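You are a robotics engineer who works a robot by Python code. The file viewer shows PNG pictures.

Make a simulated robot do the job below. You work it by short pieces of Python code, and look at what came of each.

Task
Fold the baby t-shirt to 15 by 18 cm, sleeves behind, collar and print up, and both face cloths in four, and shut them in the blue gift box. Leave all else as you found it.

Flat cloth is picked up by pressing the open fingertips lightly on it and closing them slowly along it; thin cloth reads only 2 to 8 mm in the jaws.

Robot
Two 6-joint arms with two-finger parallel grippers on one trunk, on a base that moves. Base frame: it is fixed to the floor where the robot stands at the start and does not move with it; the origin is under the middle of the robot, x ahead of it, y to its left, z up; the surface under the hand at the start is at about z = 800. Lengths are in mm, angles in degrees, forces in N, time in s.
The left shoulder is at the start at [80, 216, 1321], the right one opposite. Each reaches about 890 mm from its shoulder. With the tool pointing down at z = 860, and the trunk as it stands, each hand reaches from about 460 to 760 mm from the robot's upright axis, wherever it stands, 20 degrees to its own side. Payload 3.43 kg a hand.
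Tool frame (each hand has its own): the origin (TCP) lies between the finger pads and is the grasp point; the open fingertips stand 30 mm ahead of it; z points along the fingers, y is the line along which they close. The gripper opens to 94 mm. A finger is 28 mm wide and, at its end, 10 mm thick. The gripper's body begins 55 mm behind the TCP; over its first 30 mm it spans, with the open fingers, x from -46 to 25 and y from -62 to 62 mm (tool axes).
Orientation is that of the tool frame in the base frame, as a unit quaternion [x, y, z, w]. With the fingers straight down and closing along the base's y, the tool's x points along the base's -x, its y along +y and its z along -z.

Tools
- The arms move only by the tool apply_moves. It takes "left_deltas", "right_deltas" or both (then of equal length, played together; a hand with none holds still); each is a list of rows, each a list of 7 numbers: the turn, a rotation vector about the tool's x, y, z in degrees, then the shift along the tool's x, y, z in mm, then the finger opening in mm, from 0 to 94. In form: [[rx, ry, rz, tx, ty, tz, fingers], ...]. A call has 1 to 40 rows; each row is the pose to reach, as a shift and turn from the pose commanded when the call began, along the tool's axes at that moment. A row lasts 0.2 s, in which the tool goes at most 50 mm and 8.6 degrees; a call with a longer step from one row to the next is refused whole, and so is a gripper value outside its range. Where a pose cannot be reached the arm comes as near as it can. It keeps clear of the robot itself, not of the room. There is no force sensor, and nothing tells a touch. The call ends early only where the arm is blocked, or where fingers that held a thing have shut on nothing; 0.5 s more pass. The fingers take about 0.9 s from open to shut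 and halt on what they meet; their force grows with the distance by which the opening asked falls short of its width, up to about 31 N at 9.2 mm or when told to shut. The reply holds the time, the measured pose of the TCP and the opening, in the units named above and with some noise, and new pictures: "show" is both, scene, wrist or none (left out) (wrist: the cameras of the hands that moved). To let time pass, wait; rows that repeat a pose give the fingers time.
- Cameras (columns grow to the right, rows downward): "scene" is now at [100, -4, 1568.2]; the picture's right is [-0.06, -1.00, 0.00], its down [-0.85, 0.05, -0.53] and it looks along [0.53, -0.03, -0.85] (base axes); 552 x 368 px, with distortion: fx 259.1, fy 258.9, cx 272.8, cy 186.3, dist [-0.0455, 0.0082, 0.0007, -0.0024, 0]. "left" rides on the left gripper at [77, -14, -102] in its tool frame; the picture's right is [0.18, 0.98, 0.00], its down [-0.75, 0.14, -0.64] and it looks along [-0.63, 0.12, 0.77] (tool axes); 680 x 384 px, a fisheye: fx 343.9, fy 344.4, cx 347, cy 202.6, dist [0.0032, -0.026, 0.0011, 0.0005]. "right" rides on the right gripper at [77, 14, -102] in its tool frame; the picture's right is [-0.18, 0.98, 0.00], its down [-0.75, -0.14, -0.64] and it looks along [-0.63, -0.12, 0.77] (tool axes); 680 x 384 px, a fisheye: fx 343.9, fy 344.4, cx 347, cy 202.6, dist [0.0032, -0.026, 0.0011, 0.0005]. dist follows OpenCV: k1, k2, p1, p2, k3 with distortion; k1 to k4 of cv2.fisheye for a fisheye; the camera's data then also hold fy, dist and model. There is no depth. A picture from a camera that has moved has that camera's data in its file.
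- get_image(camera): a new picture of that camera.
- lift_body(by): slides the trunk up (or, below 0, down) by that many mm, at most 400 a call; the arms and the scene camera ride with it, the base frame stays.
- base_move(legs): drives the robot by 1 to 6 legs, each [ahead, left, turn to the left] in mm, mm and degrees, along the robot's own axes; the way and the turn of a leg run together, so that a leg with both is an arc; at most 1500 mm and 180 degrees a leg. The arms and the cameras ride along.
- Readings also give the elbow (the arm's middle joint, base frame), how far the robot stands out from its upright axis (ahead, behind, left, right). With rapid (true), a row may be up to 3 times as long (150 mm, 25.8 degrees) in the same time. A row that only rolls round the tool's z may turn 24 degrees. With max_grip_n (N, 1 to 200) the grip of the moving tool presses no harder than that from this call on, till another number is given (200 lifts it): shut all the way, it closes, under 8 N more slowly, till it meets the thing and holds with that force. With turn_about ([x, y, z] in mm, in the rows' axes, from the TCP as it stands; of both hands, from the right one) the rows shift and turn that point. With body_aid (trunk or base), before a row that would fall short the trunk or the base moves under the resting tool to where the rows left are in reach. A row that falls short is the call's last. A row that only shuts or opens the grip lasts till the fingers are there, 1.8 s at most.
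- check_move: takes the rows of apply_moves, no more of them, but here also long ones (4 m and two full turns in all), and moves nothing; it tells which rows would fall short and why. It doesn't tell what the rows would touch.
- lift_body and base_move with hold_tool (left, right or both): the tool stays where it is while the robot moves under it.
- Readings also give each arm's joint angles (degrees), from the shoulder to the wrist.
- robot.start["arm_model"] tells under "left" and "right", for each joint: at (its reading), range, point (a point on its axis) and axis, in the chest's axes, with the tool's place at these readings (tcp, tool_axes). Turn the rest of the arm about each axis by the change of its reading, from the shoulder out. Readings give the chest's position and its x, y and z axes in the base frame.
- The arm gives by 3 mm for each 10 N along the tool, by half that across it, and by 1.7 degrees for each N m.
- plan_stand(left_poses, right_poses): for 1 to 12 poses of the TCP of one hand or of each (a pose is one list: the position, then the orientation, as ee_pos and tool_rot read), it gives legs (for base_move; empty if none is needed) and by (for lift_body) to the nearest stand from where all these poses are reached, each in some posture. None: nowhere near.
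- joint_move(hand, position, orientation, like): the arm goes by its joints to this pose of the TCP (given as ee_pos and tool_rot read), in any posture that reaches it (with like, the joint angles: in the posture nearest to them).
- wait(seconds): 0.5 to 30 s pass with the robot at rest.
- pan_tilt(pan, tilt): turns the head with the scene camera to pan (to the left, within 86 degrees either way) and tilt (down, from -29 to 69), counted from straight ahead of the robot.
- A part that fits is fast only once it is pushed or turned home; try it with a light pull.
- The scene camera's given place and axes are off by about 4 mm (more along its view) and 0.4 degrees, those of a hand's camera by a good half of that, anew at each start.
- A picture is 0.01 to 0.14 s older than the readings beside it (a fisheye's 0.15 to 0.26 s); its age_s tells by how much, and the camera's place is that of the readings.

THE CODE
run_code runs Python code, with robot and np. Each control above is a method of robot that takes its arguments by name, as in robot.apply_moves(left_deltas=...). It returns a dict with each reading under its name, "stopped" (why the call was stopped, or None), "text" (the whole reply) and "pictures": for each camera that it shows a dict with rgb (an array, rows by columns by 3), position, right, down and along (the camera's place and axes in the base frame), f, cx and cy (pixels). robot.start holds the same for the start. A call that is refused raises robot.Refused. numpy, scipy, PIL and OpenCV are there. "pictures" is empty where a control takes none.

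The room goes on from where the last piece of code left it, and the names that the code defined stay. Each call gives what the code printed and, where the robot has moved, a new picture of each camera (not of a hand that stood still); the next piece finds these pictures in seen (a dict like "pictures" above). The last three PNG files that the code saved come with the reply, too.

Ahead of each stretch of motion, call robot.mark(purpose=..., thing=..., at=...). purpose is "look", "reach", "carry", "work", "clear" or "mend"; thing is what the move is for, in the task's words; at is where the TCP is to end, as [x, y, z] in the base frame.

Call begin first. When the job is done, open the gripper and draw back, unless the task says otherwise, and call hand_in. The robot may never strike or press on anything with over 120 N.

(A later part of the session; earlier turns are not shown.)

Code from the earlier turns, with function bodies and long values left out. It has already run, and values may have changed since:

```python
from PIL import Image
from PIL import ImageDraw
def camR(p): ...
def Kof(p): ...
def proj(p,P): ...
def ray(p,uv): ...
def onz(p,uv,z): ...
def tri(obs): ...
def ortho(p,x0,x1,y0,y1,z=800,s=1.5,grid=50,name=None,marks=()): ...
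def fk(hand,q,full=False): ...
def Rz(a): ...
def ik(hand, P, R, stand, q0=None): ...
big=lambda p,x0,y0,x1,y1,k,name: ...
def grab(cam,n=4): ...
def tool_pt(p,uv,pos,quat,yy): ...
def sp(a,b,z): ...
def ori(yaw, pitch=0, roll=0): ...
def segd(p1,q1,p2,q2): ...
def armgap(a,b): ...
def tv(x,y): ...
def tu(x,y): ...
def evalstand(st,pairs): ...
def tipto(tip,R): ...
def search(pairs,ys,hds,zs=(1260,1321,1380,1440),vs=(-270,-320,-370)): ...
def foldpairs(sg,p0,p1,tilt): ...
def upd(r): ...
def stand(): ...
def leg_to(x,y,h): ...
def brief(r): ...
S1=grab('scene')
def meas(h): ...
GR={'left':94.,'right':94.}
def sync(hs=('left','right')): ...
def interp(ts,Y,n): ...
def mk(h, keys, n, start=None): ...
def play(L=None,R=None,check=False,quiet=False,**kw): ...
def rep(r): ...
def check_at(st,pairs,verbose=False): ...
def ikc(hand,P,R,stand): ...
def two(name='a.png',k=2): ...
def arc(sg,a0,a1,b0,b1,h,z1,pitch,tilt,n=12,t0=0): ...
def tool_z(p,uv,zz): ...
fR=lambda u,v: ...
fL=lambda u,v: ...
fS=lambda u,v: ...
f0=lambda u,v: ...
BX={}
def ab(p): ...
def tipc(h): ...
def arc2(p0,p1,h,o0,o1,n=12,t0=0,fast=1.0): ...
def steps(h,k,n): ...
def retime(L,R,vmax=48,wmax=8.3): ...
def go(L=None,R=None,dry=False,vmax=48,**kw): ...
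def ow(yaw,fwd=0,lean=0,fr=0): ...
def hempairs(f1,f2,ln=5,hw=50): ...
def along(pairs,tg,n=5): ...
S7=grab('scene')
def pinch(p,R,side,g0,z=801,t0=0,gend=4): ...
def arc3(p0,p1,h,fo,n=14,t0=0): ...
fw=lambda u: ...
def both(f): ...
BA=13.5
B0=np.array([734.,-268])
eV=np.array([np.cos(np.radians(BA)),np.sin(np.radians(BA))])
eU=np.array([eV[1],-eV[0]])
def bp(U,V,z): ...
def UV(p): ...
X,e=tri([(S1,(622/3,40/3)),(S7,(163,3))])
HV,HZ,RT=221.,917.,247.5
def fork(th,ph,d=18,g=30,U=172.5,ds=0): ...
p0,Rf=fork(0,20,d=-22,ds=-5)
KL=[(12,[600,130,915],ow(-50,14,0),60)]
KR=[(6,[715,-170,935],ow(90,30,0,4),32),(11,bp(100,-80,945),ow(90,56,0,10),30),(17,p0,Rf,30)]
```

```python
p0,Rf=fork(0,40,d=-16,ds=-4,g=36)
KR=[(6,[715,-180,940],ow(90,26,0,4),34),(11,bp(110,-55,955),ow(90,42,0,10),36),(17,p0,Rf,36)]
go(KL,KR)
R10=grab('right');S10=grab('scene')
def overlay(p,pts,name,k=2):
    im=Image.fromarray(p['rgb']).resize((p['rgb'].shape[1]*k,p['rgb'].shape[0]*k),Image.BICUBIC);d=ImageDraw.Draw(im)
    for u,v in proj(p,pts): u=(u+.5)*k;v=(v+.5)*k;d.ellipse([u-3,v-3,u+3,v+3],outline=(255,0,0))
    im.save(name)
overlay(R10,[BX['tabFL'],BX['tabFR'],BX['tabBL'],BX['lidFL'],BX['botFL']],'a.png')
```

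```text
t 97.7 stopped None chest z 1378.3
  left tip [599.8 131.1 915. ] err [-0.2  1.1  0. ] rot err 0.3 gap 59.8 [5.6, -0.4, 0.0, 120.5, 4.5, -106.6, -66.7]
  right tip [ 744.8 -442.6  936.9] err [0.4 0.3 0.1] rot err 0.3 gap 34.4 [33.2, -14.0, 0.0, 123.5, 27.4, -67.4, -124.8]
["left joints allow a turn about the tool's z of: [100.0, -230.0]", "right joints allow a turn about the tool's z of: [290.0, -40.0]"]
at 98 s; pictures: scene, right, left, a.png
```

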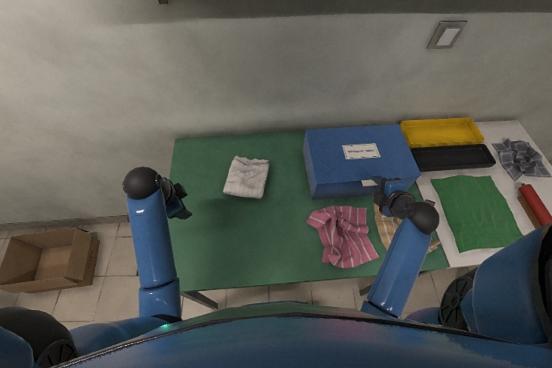

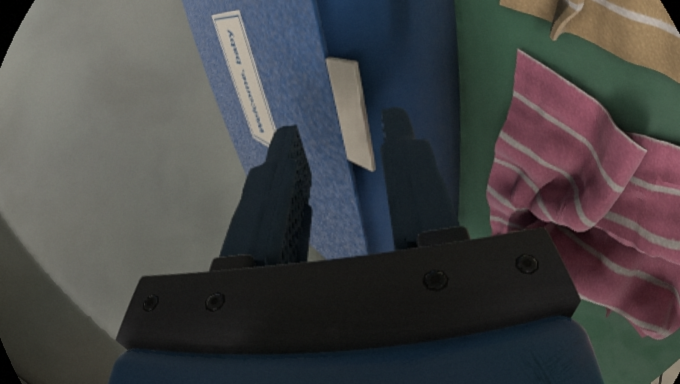

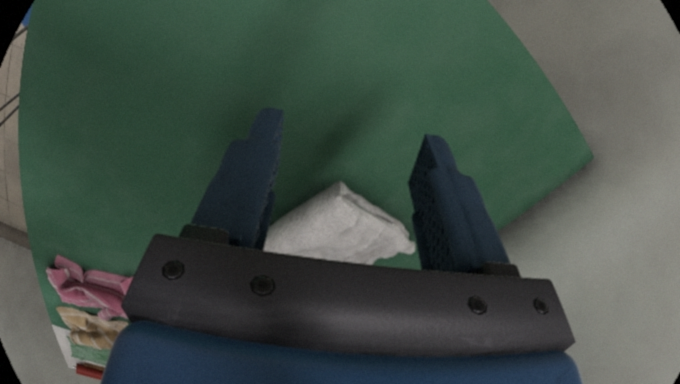

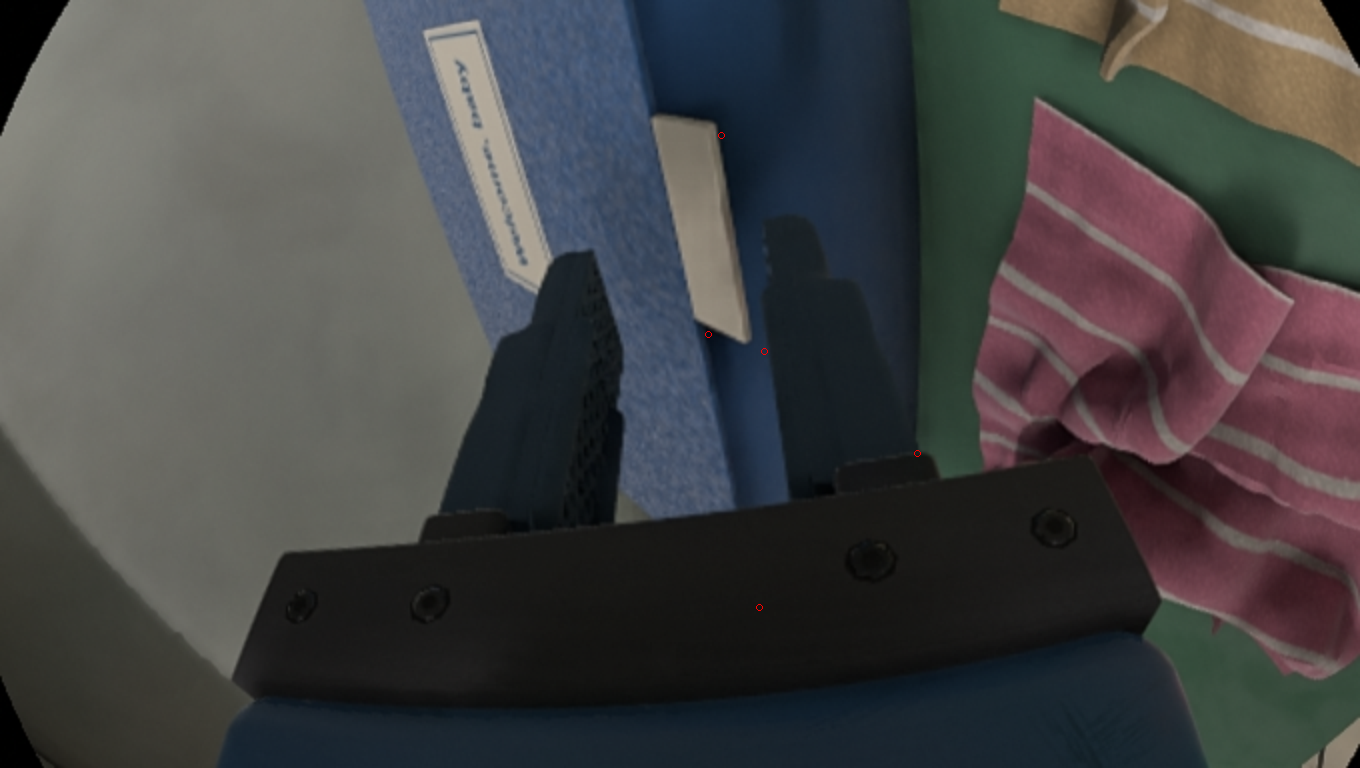

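```python
f7=lambda u,v:(S7,(295+u/10-.5,115+v/10-.5));g10=lambda u,v:(R10,(u/2-.5,v/2-.5))
for k,o in {'tabFL':[g10(747,342),f7(680,716)],'tabFR':[g10(714,123),f7(867,700)],'tabBR':[g10(653,117),f7(846,638)],'tabBL':[g10(695,320),f7(661,652)],'labFR':[g10(479,21),f7(858,420)],'labBR':[g10(423,31),f7(806,280)]}.items():
    X,e=tri(o);print(k,UV(X),e,UV(onz(R10,[o[0][1]],920)[0]))
print([UV(p) for p in onz(S7,[f7(*a)[1] for a in [(105,150),(1035,90),(1262,606),(215,693)]],921)])
print([UV(p) for p in onz(S7,[f7(*a)[1] for a in [(180,845),(1112,765)]],800)],UV(onz(R10,[(459,150)],800)[0]))
```

```text
tabFL [143.7 -25.1 916.3] [array([6.2, 1.7]), array([ 0.3, -1. ])] [146.9 -24.8 920. ]
tabFR [204.8 -27.2 917.4] [array([5.3, 1.8]), array([ 0.3, -0.7])] [206.4 -27.  920. ]
tabBR [204.5  -5.  918.4] [array([3.8, 1.4]), array([ 0.3, -0.5])] [205.7  -4.4 920. ]
tabBL [143.1  -2.9 917.4] [array([4.1, 1.2]), array([ 0.3, -0.7])] [145.5  -3.  920. ]
labFR [234.6  77.4 921. ] [array([2.7, 1.4]), array([ 0.5, -0.4])] [235.8  83.7 920. ]
labBR [235.4 138.4 920.8] [array([2.1, 1.1]), array([ 0.5, -0.4])] [236.6 145.3 920. ]
[array([ -2.9, 219.5, 921. ]), array([347. , 217.1, 921. ]), array([343.4, -10. , 921. ]), array([ -5.6,  -8.1, 921. ])]
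[array([ 9.e-01, -4.e-01,  8.e+02]), array([350.2,  -3.2, 800. ])] [ 87.3   3.6 800. ]
at 98 s; pictures: none, as the robot has not moved
```

```python
HZ=918.;HV=219.;RT=245.
robot.mark(purpose='work',thing='blue gift box',at=(fork(103,57)[0]-30*fork(103,57)[1][:,2]).round().tolist())
KR=[(4,*fork(0,40,d=18,ds=-2,g=34,U=175),34),(7,*fork(4,40,g=34,U=175),34),(12,*fork(18,40,g=34,U=175),34)]
go(None,KR)
S11=grab('scene');big(S11,295,105,440,215,9,'a.png')
```

```text
t 100.7 stopped None chest z 1378.3
  left tip [600.  131.  914.7] err [ 0.   1.  -0.3] rot err 0.3 gap 59.8 [5.5, -0.4, 0.0, 120.4, 4.5, -106.5, -66.7]
  right tip [ 784.4 -435.7  994.1] err [0.1 0.2 0.1] rot err 0.2 gap 34.6 [29.3, -5.2, 0.0, 126.2, 23.0, -76.4, -116.2]
["right joints allow a turn about the tool's z of: [280.0, -50.0]"]
at 101 s; pictures: scene, right, a.png
```

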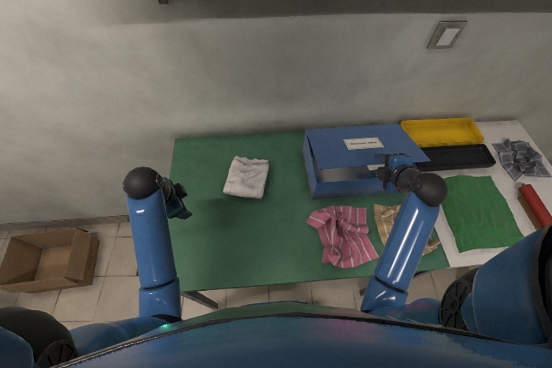

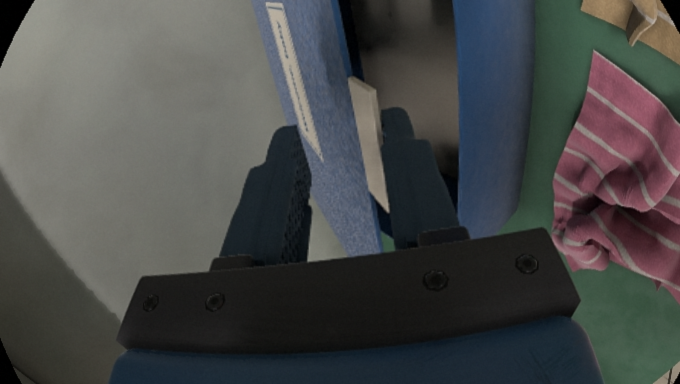

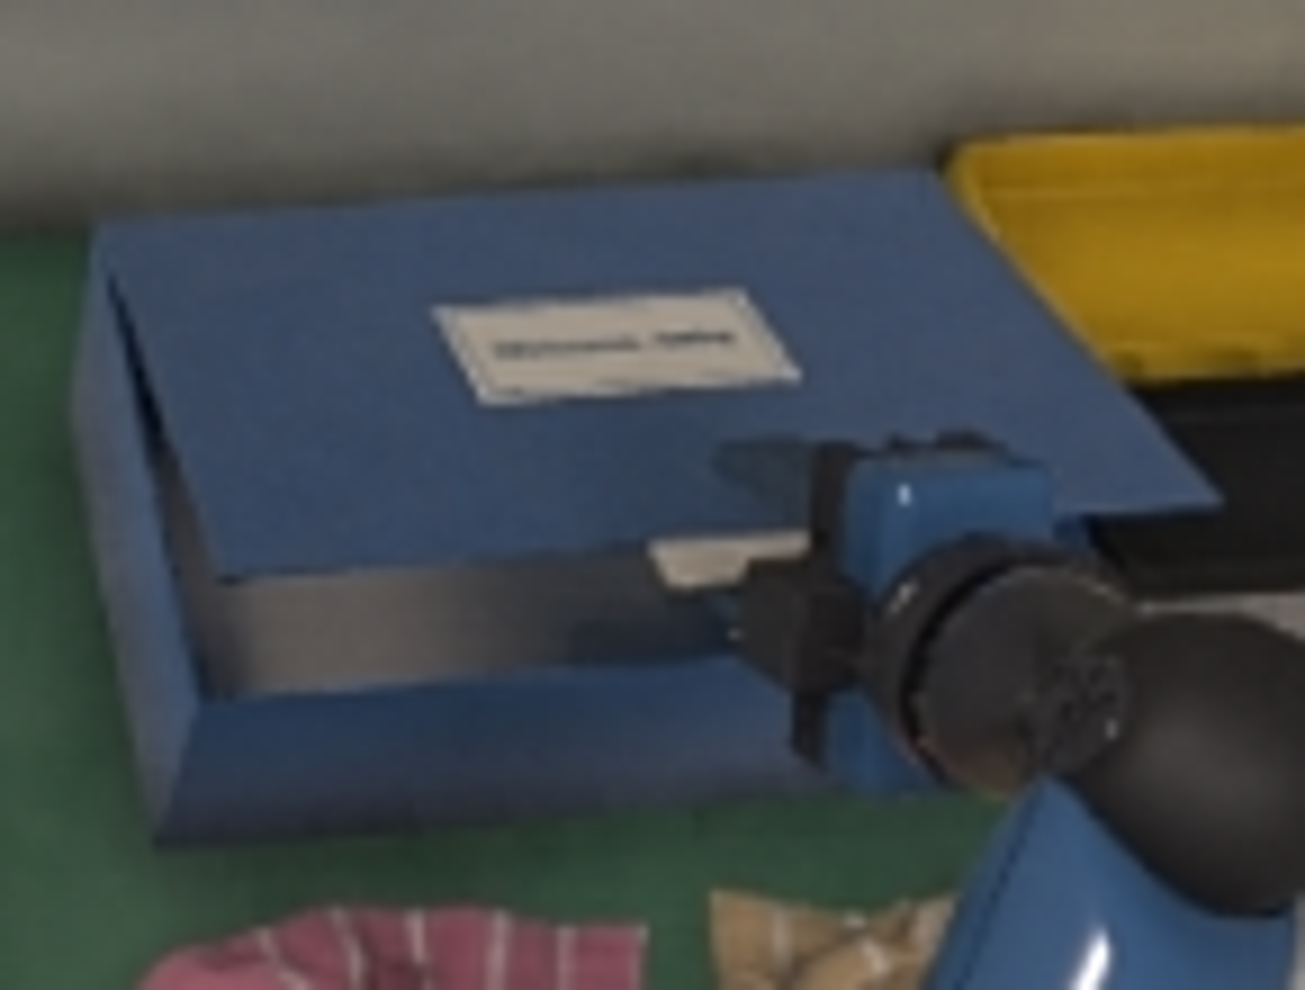

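```python
KR=[(t,*fork(th,ph,g=34,U=175),34) for t,th,ph in [(3,26,40),(5,38,40),(7,51,41),(9,64,44),(11,76,49),(13,87,54),(16,96,58)]]
go(None,KR)
S11=grab('scene');R11=grab('right');big(S11,285,40,460,215,6,'a.png')
```

```text
t 104.4 stopped None chest z 1378.3
  left tip [600.2 131.  914.7] err [ 0.2  1.  -0.3] rot err 0.3 gap 59.8 [5.5, -0.4, 0.0, 120.4, 4.5, -106.5, -66.7]
  right tip [1022.8 -378.6 1146.8] err [-0.1  0.1 -0.1] rot err 0.3 gap 34.4 [14.2, 50.5, 0.0, 78.1, 8.0, -97.3, -101.8]
["right joints allow a turn about the tool's z of: [270.0, -70.0]"]
at 105 s; pictures: scene, right, a.png
```

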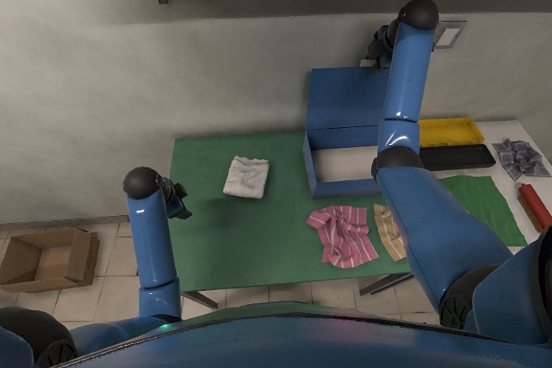

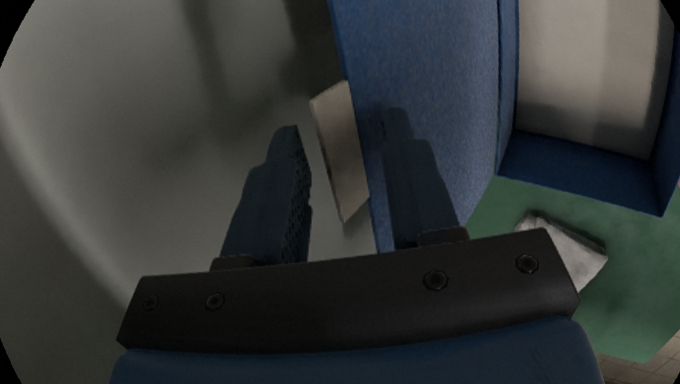

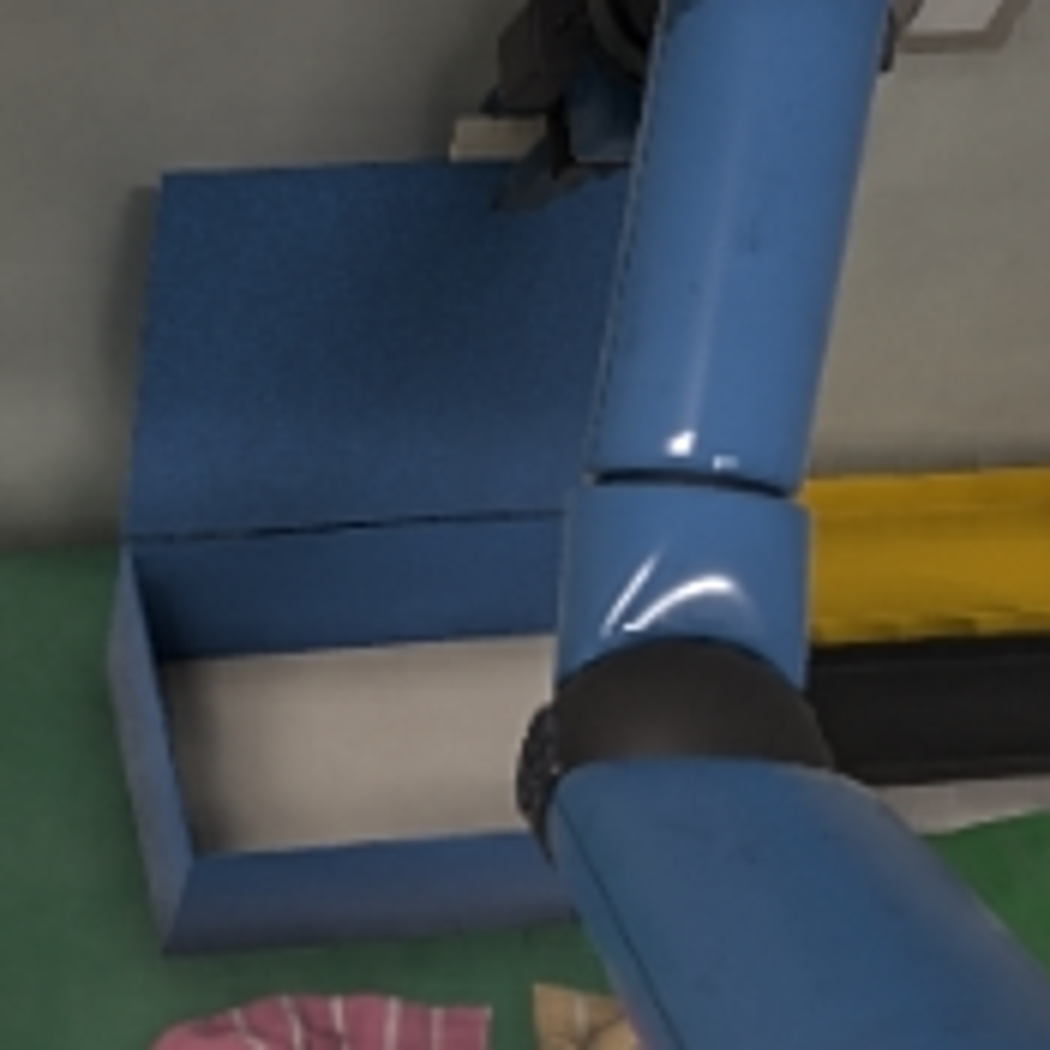

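```python
pA,RA=fork(100,60,g=34,U=175)
go(None,[(3,pA,RA,34),(6,pA-10*RA[:,2]+np.r_[-3*eV,0],RA,34)])
S12=grab('scene');R12=grab('right');big(S12,285,40,460,215,6,'a.png')
print([UV(p) for p in onz(S12,[(285+165/6-.5,40+953/6-.5)],800)])
```

```text
t 106.0 stopped None chest z 1378.3
  left tip [600.2 131.  914.7] err [ 0.2  1.  -0.3] rot err 0.3 gap 59.8 [5.5, -0.4, 0.0, 120.4, 4.5, -106.5, -66.7]
  right tip [1030.4 -377.  1152. ] err [ 0.3 -0.1 -0.3] rot err 0.3 gap 34.4 [14.0, 53.6, 0.0, 73.6, 7.6, -97.8, -101.7]
["right joints allow a turn about the tool's z of: [270.0, -70.0]"]
[array([-4.0e-01,  2.4e+00,  8.0e+02])]
at 106 s; pictures: scene, right, a.png
```

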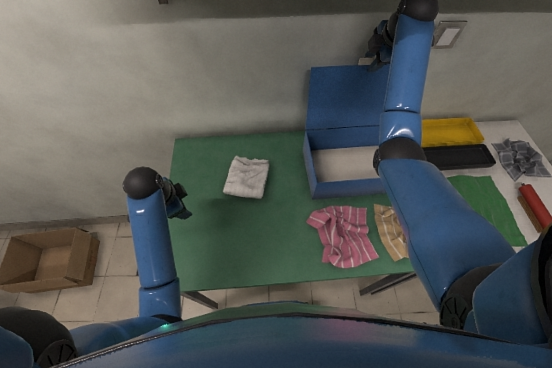

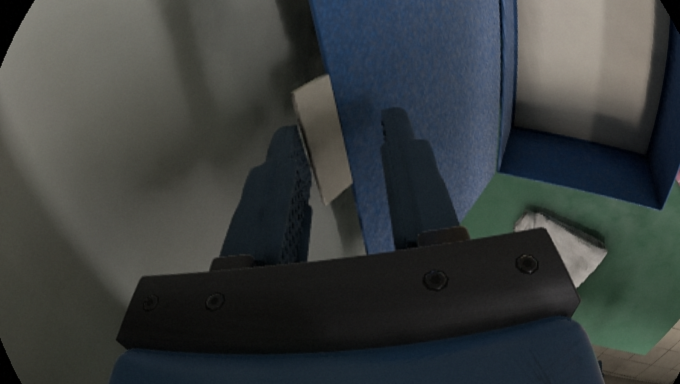

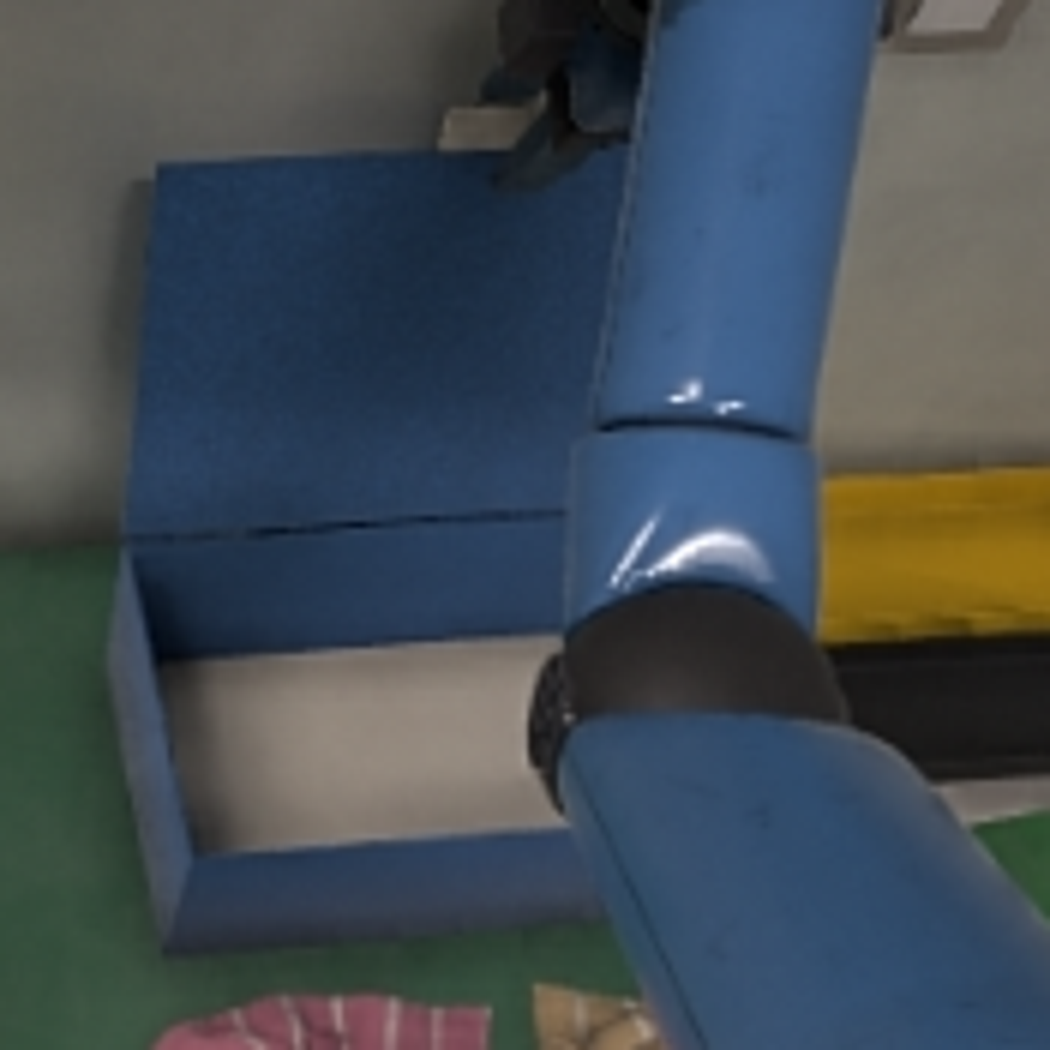

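```python
robot.mark(purpose='reach',thing='baby t-shirt',at=[722,-22,836])
p=tipc('right');RP=ow(90,11,0,0)
KR=[(2,p-22*RA[:,2],RA,36),(7,[900,-310,1140],ow(90,36,0,11),44),(13,[760,-120,965],ow(90,24,0,4),50),(19,[721,-22,858],RP,52)]
go(None,KR,dry=True);go(None,KR)
R13=grab('right');S13=grab('scene')
ortho(R13,660,910,-130,100,z=812,s=4,grid=20,name='a.png');big(S13,285,40,460,215,6,'b.png')
```

```text
right max step 47.9 3.0 margins [15, 13, 11, 9, 8, 7, 6, 6, 6, 7, 9, 10, 12, 13, 15, 16, 18, 20, 21, 22]
gap [327, 327, 327, 327, 327, 327, 327, 327, 327, 323, 304, 264, 229, 202, 179, 157, 136, 120, 109, 105]
every row is in reach
t 110.4 stopped None chest z 1378.3
  left tip [600.1 131.1 914.7] err [ 0.1  1.1 -0.3] rot err 0.3 gap 59.8 [5.5, -0.4, 0.0, 120.4, 4.5, -106.5, -66.7]
  right tip [721.3 -21.5 858.2] err [0.3 0.5 0.2] rot err 0.3 gap 52.5 [-34.0, 26.0, 0.0, 74.2, -8.1, -92.9, -44.2]
["right joints allow a turn about the tool's z of: [210.0, -120.0]"]
at 110 s; pictures: scene, right, a.png, b.png
```

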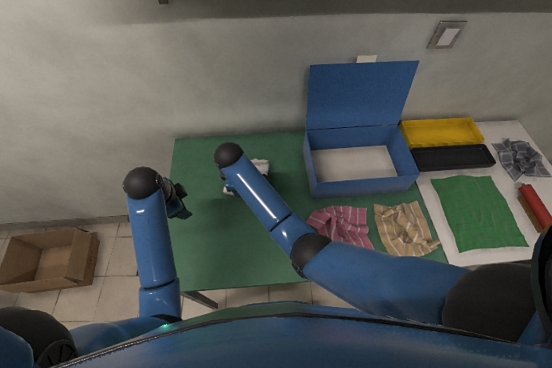

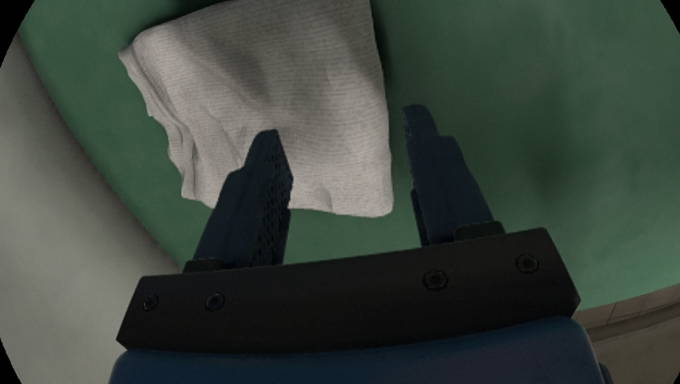

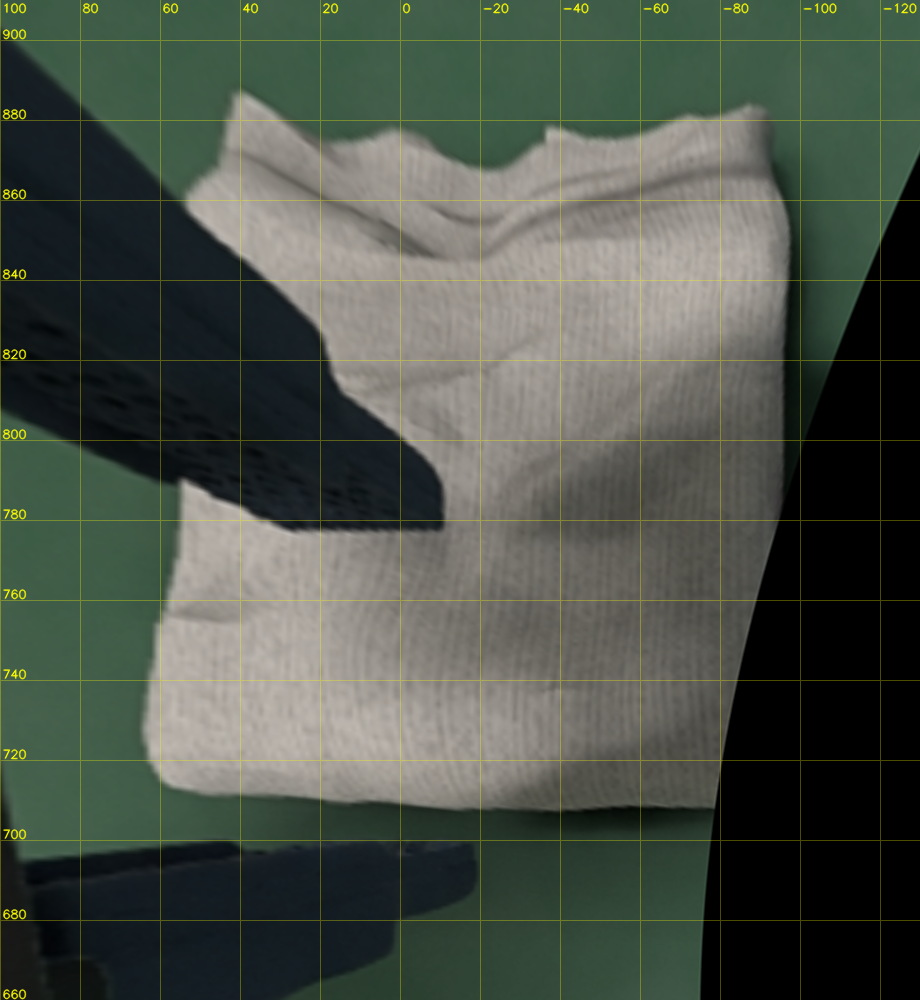

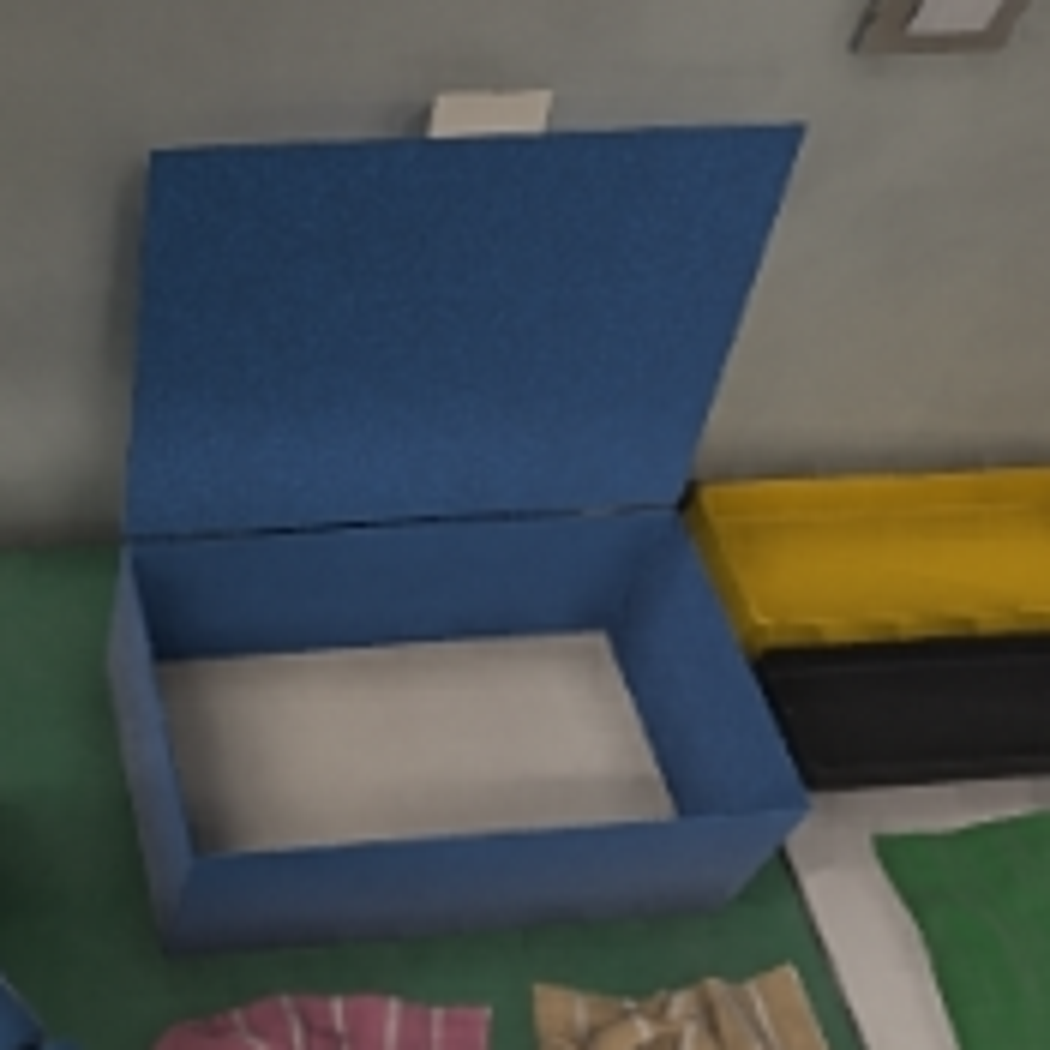

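```python
for z in (803,810,820): print([UV(p) for p in onz(S13,[(285+u/6-.5,40+v/6-.5) for u,v in [(160,662),(606,630),(676,816)]],z)])
print([UV(p) for p in onz(S13,[(285+u/6-.5,40+v/6-.5) for u,v in [(127,540),(686,506),(810,806),(192,857)]],916)])
c_=np.array([728.,-22,805.5])
KR=[(2,[726,-22,838],RP,52),(6,c_,RP,52),(7,c_,RP,52),(8,c_+[0,0,0],RP,45),(12,c_+[12,0,1.5],RP,18),(13,c_+[15,0,2],RP,0),(15,c_+[19,0,2.5],RP,0)]
go(None,KR)
R14=grab('right');big(R14,140,0,560,260,3,'a.png')
```

```text
[array([ 34.1, 216. , 803. ]), array([342.9, 214. , 803. ]), array([339.4,  63.9, 803. ])]
[array([ 32.3, 210.6, 810. ]), array([338.4, 208.7, 810. ]), array([335. ,  59.9, 810. ])]
[array([ 29.6, 203.1, 820. ]), array([332. , 201.2, 820. ]), array([328.6,  54.2, 820. ])]
[array([8.000e-01, 2.238e+02, 9.160e+02]), array([353.4, 219.8, 916. ]), array([345. ,  -1.9, 916. ]), array([ -1.8,   0. , 916. ])]
t 114.3 stopped None chest z 1378.3
  left tip [599.6 130.9 914.9] err [-0.4  0.9 -0.1] rot err 0.3 gap 59.8 [5.5, -0.4, 0.0, 120.4, 4.5, -106.5, -66.7]
  right tip [746.5 -21.9 809.2] err [-0.5  0.1  1.2] rot err 0.3 gap 9.1 [-31.9, 29.8, 0.0, 59.3, -7.8, -81.5, -44.7]
["right joints allow a turn about the tool's z of: [210.0, -120.0]"]
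at 116 s; pictures: scene, right, a.png
```

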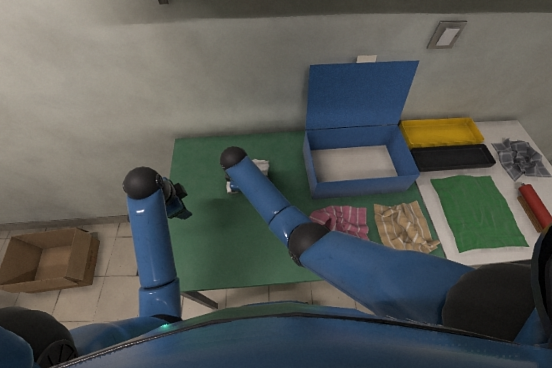

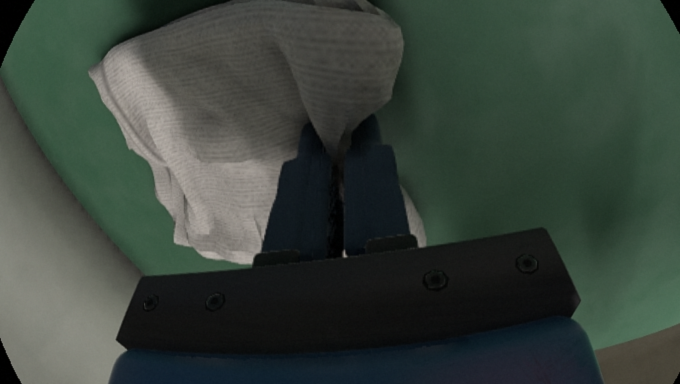

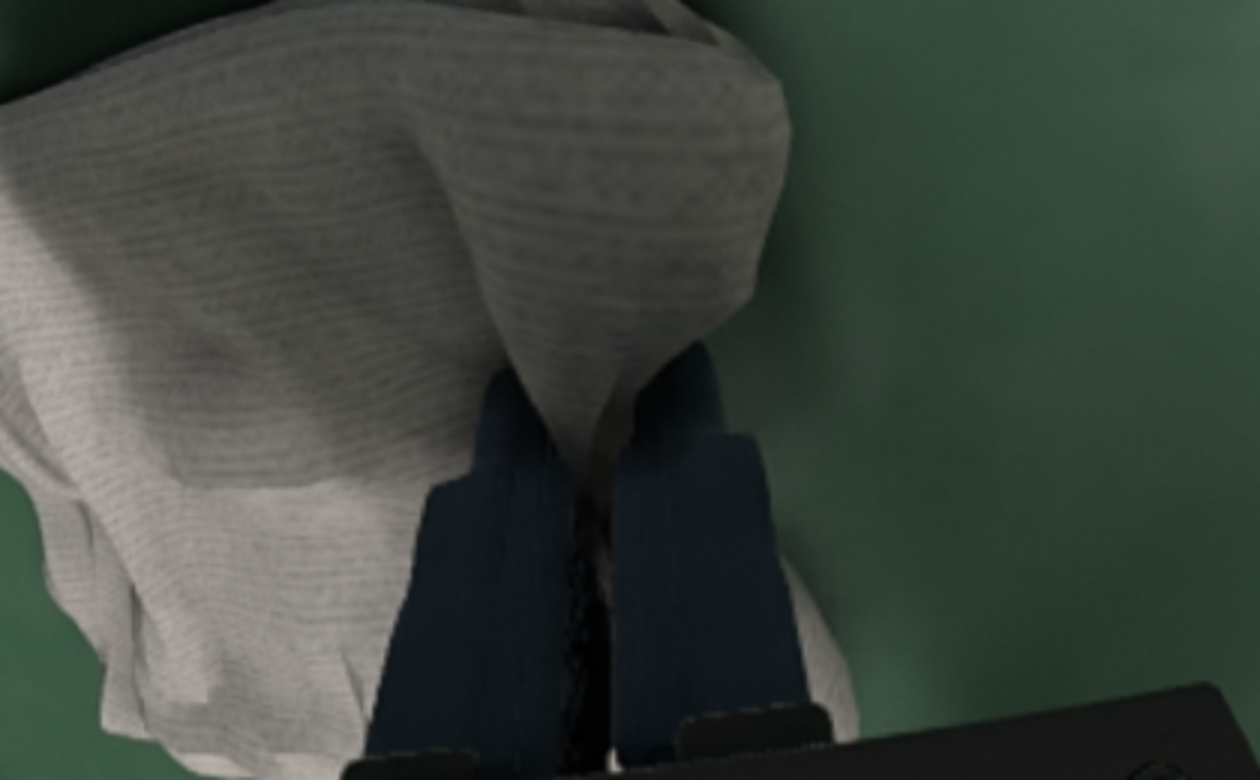

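```python
robot.mark(purpose='carry',thing='baby t-shirt',at=bp(150,108,850).round().tolist())
KR=[(4,[758,-22,860],ow(90,13),0),(8,[780,-26,940],ow(88,19),0),(12,[795,-40,1010],ow(80,26),0)]
go(None,KR,dry=True);go(None,KR)
S14=grab('scene');L14=grab('left');big(S14,190,90,330,215,8,'a.png')
```

```text
right max step 23.2 3.5 margins [24, 24, 24, 24, 24, 22, 20, 18, 16, 15, 14, 13]
gap [116, 118, 121, 124, 128, 132, 136, 139, 143, 147, 152, 155]
every row is in reach
t 118.9 stopped None chest z 1378.3
  left tip [600.3 131.1 914.6] err [ 0.3  1.1 -0.4] rot err 0.3 gap 59.8 [5.5, -0.4, 0.0, 120.4, 4.5, -106.5, -66.7]
  right tip [ 795.8  -40.  1009.9] err [ 0.8 -0.  -0.1] rot err 0.3 gap 8.8 [-31.2, 31.2, 0.0, 90.4, -18.0, -101.8, -43.0]
["right joints allow a turn about the tool's z of: [210.0, -130.0]"]
at 122 s; pictures: scene, right, a.png
```

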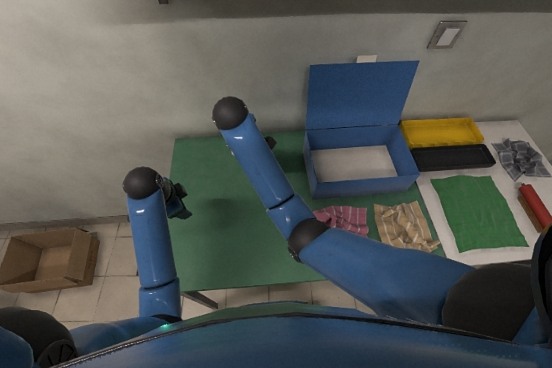

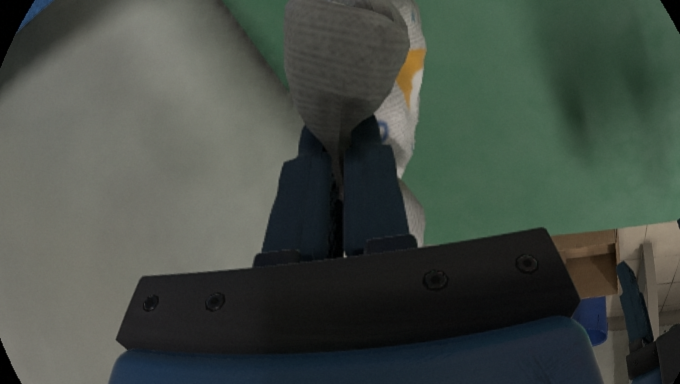

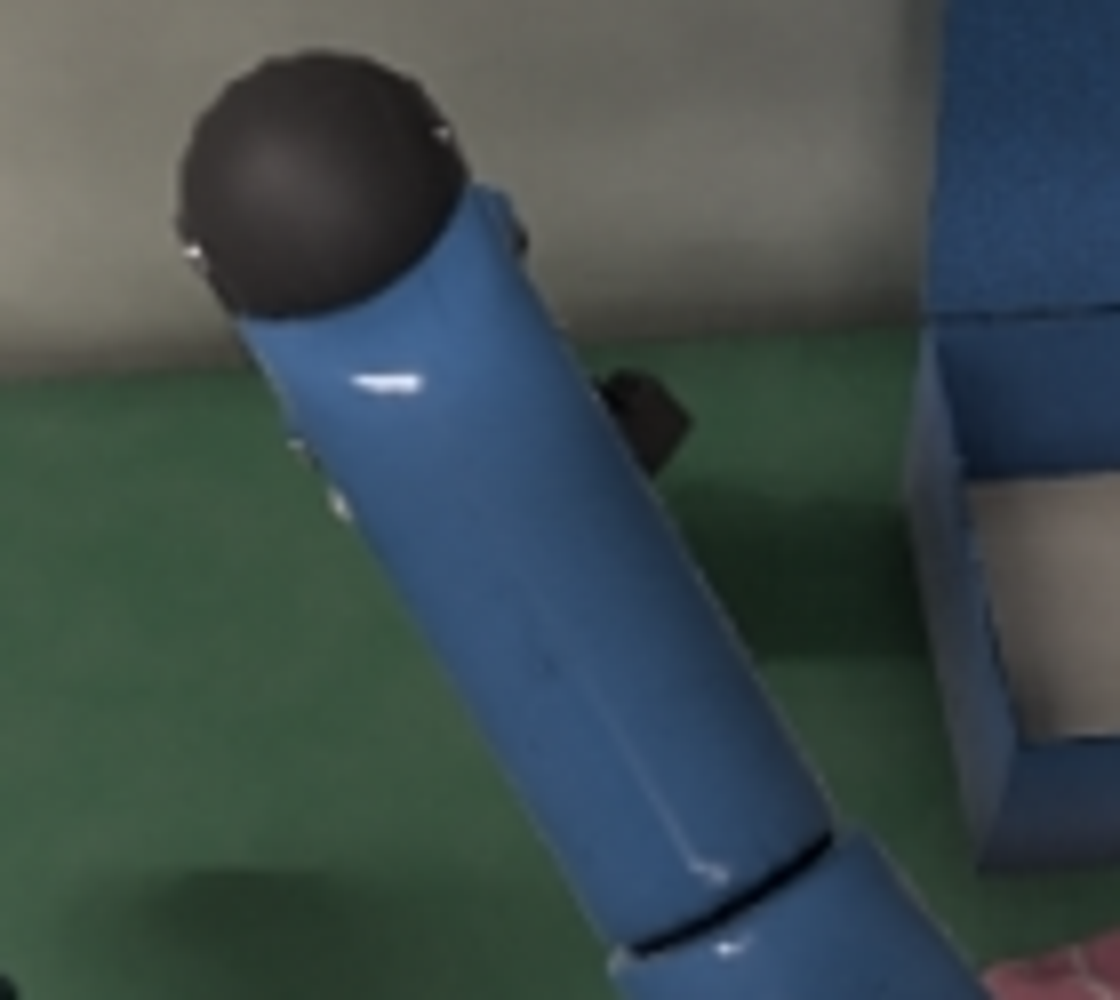

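```python
print(stand(),tipc('right').round(1),GR)
L14=grab('left');R14=grab('right')
Image.fromarray(np.vstack([L14['rgb'],R14['rgb']])).resize((1360,1536),Image.BICUBIC).save('a.png')
c=stand()
for z in (1378,1420,1450):
    st=(*c[:3],z)
    print(z,[(U,zz,p,ro,round(float(ikc('right',*tipto(bp(U,108,zz),ori(BA,p,ro)),st)[1]),1)) for U,zz,p,ro in [(-60,1085,15,25),(0,1085,12,30),(60,1085,12,35),(60,1085,20,30),(60,1000,5,35),(70,950,0,35),(110,890,0,38),(150,825,0,40),(190,830,0,5)]])
```

```text
(199.6, -200.6, 12.9, 1378.3) [ 795.  -40. 1010.] {'left': 60.0, 'right': 0.0}
1378 [(-60, 1085, 15, 25, -1.5), (0, 1085, 12, 30, -3.8), (60, 1085, 12, 35, -4.0), (60, 1085, 20, 30, 0.2), (60, 1000, 5, 35, 0.8), (70, 950, 0, 35, 4.1), (110, 890, 0, 38, 13.6), (150, 825, 0, 40, -25.5), (190, 830, 0, 5, 18.6)]
1420 [(-60, 1085, 15, 25, 4.0), (0, 1085, 12, 30, 1.1), (60, 1085, 12, 35, 0.4), (60, 1085, 20, 30, 5.1), (60, 1000, 5, 35, 5.9), (70, 950, 0, 35, 10.1), (110, 890, 0, 38, 4.0), (150, 825, 0, 40, -48.5), (190, 830, 0, 5, 7.9)]
1450 [(-60, 1085, 15, 25, 8.0), (0, 1085, 12, 30, 4.8), (60, 1085, 12, 35, 3.7), (60, 1085, 20, 30, 8.9), (60, 1000, 5, 35, 9.8), (70, 950, 0, 35, 14.9), (110, 890, 0, 38, -9.8), (150, 825, 0, 40, -66.0), (190, 830, 0, 5, -2.7)]
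at 122 s; pictures: a.png
```

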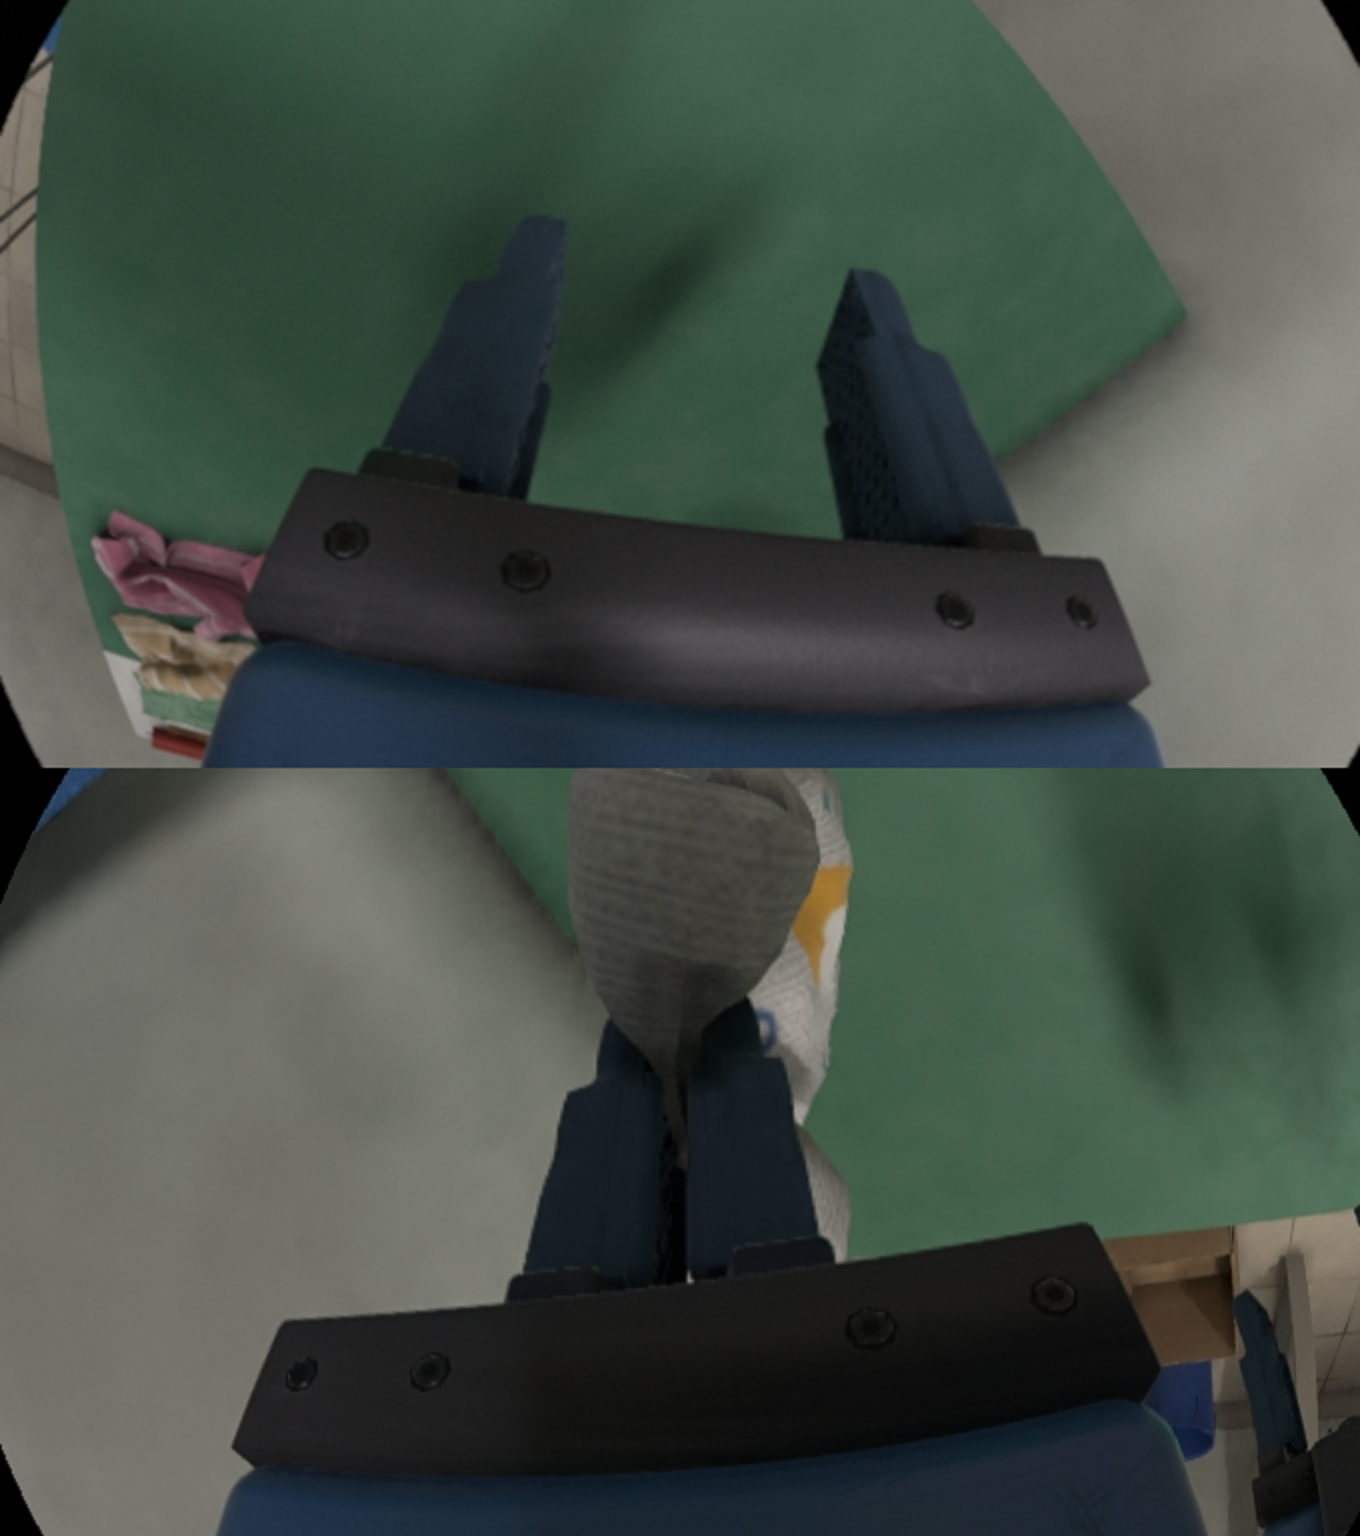

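```python
print(stand(),tipc('right').round(1),GR)
robot.mark(purpose='carry',thing='baby t-shirt',at=bp(165,108,858).round().tolist())
upd(robot.lift_body(by=80));sync();print(stand(),tipc('right').round(1))
KR=[(7,bp(-110,108,1088),ow(52,15,8,0),0),(16,bp(55,108,1082),ori(BA,8,26),0)]
go(None,KR,dry=True);
```

```text
(199.6, -200.6, 12.9, 1378.3) [ 795.  -40. 1010.] {'left': 60.0, 'right': 0.0}
(199.5, -200.6, 12.9, 1458.5) [ 795.5  -40.4 1089.4]
right max step 26.2 7.4 margins [13, 12, 11, 9, 8, 7, 6, 4, 3, 2, 1, 1, 1, 0, 0, 0]
gap [160, 173, 192, 214, 238, 258, 276, 297, 321, 326, 327, 327, 327, 327, 327, 327]
every row is in reach
at 124 s; pictures: scene, right, left
```

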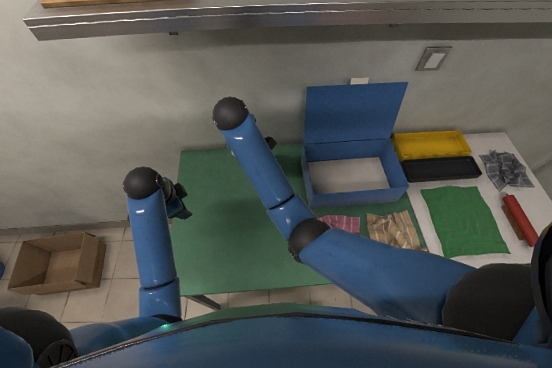

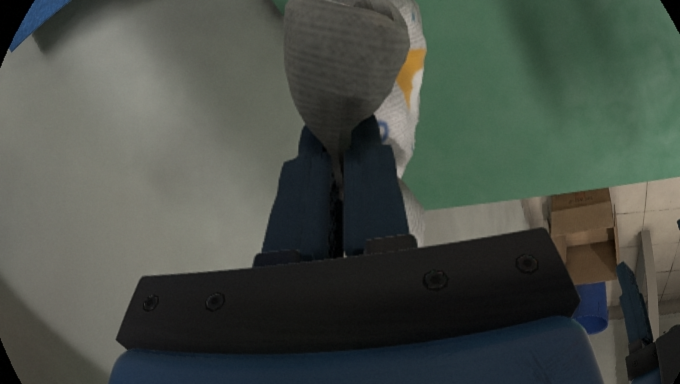

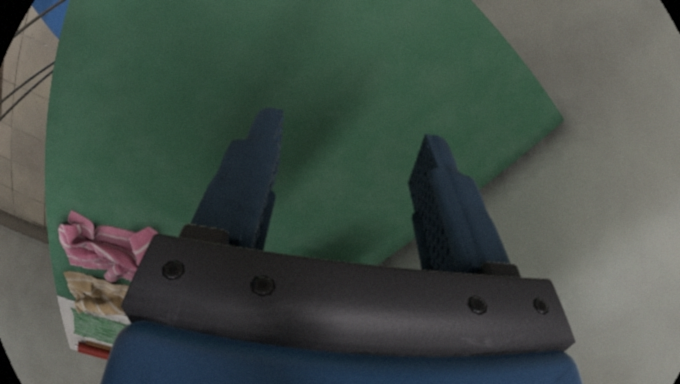

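```python
KR=[(7,bp(-110,108,1088),ow(52,16,8,0),0),(17,bp(58,108,1080),ori(BA,9,26),0)]
go(None,KR)
S15=grab('scene',2);R15=grab('right',2);big(S15,270,60,430,230,6,'a.png')
```

```text
t 128.3 stopped None chest z 1458.5
  left tip [600.4 130.6 995. ] err [-0.1  0.1  0.7] rot err 0.0 gap 59.8 [5.5, -0.4, 0.0, 120.4, 4.5, -106.5, -66.7]
  right tip [ 851.4 -299.4 1080.3] err [-1.2 -0.2  0.3] rot err 0.4 gap 7.7 [14.2, 30.6, 0.0, 88.9, 29.8, -113.3, 0.8]
["right joints allow a turn about the tool's z of: [170.0, -170.0]"]
at 131 s; pictures: scene, right, a.png
```

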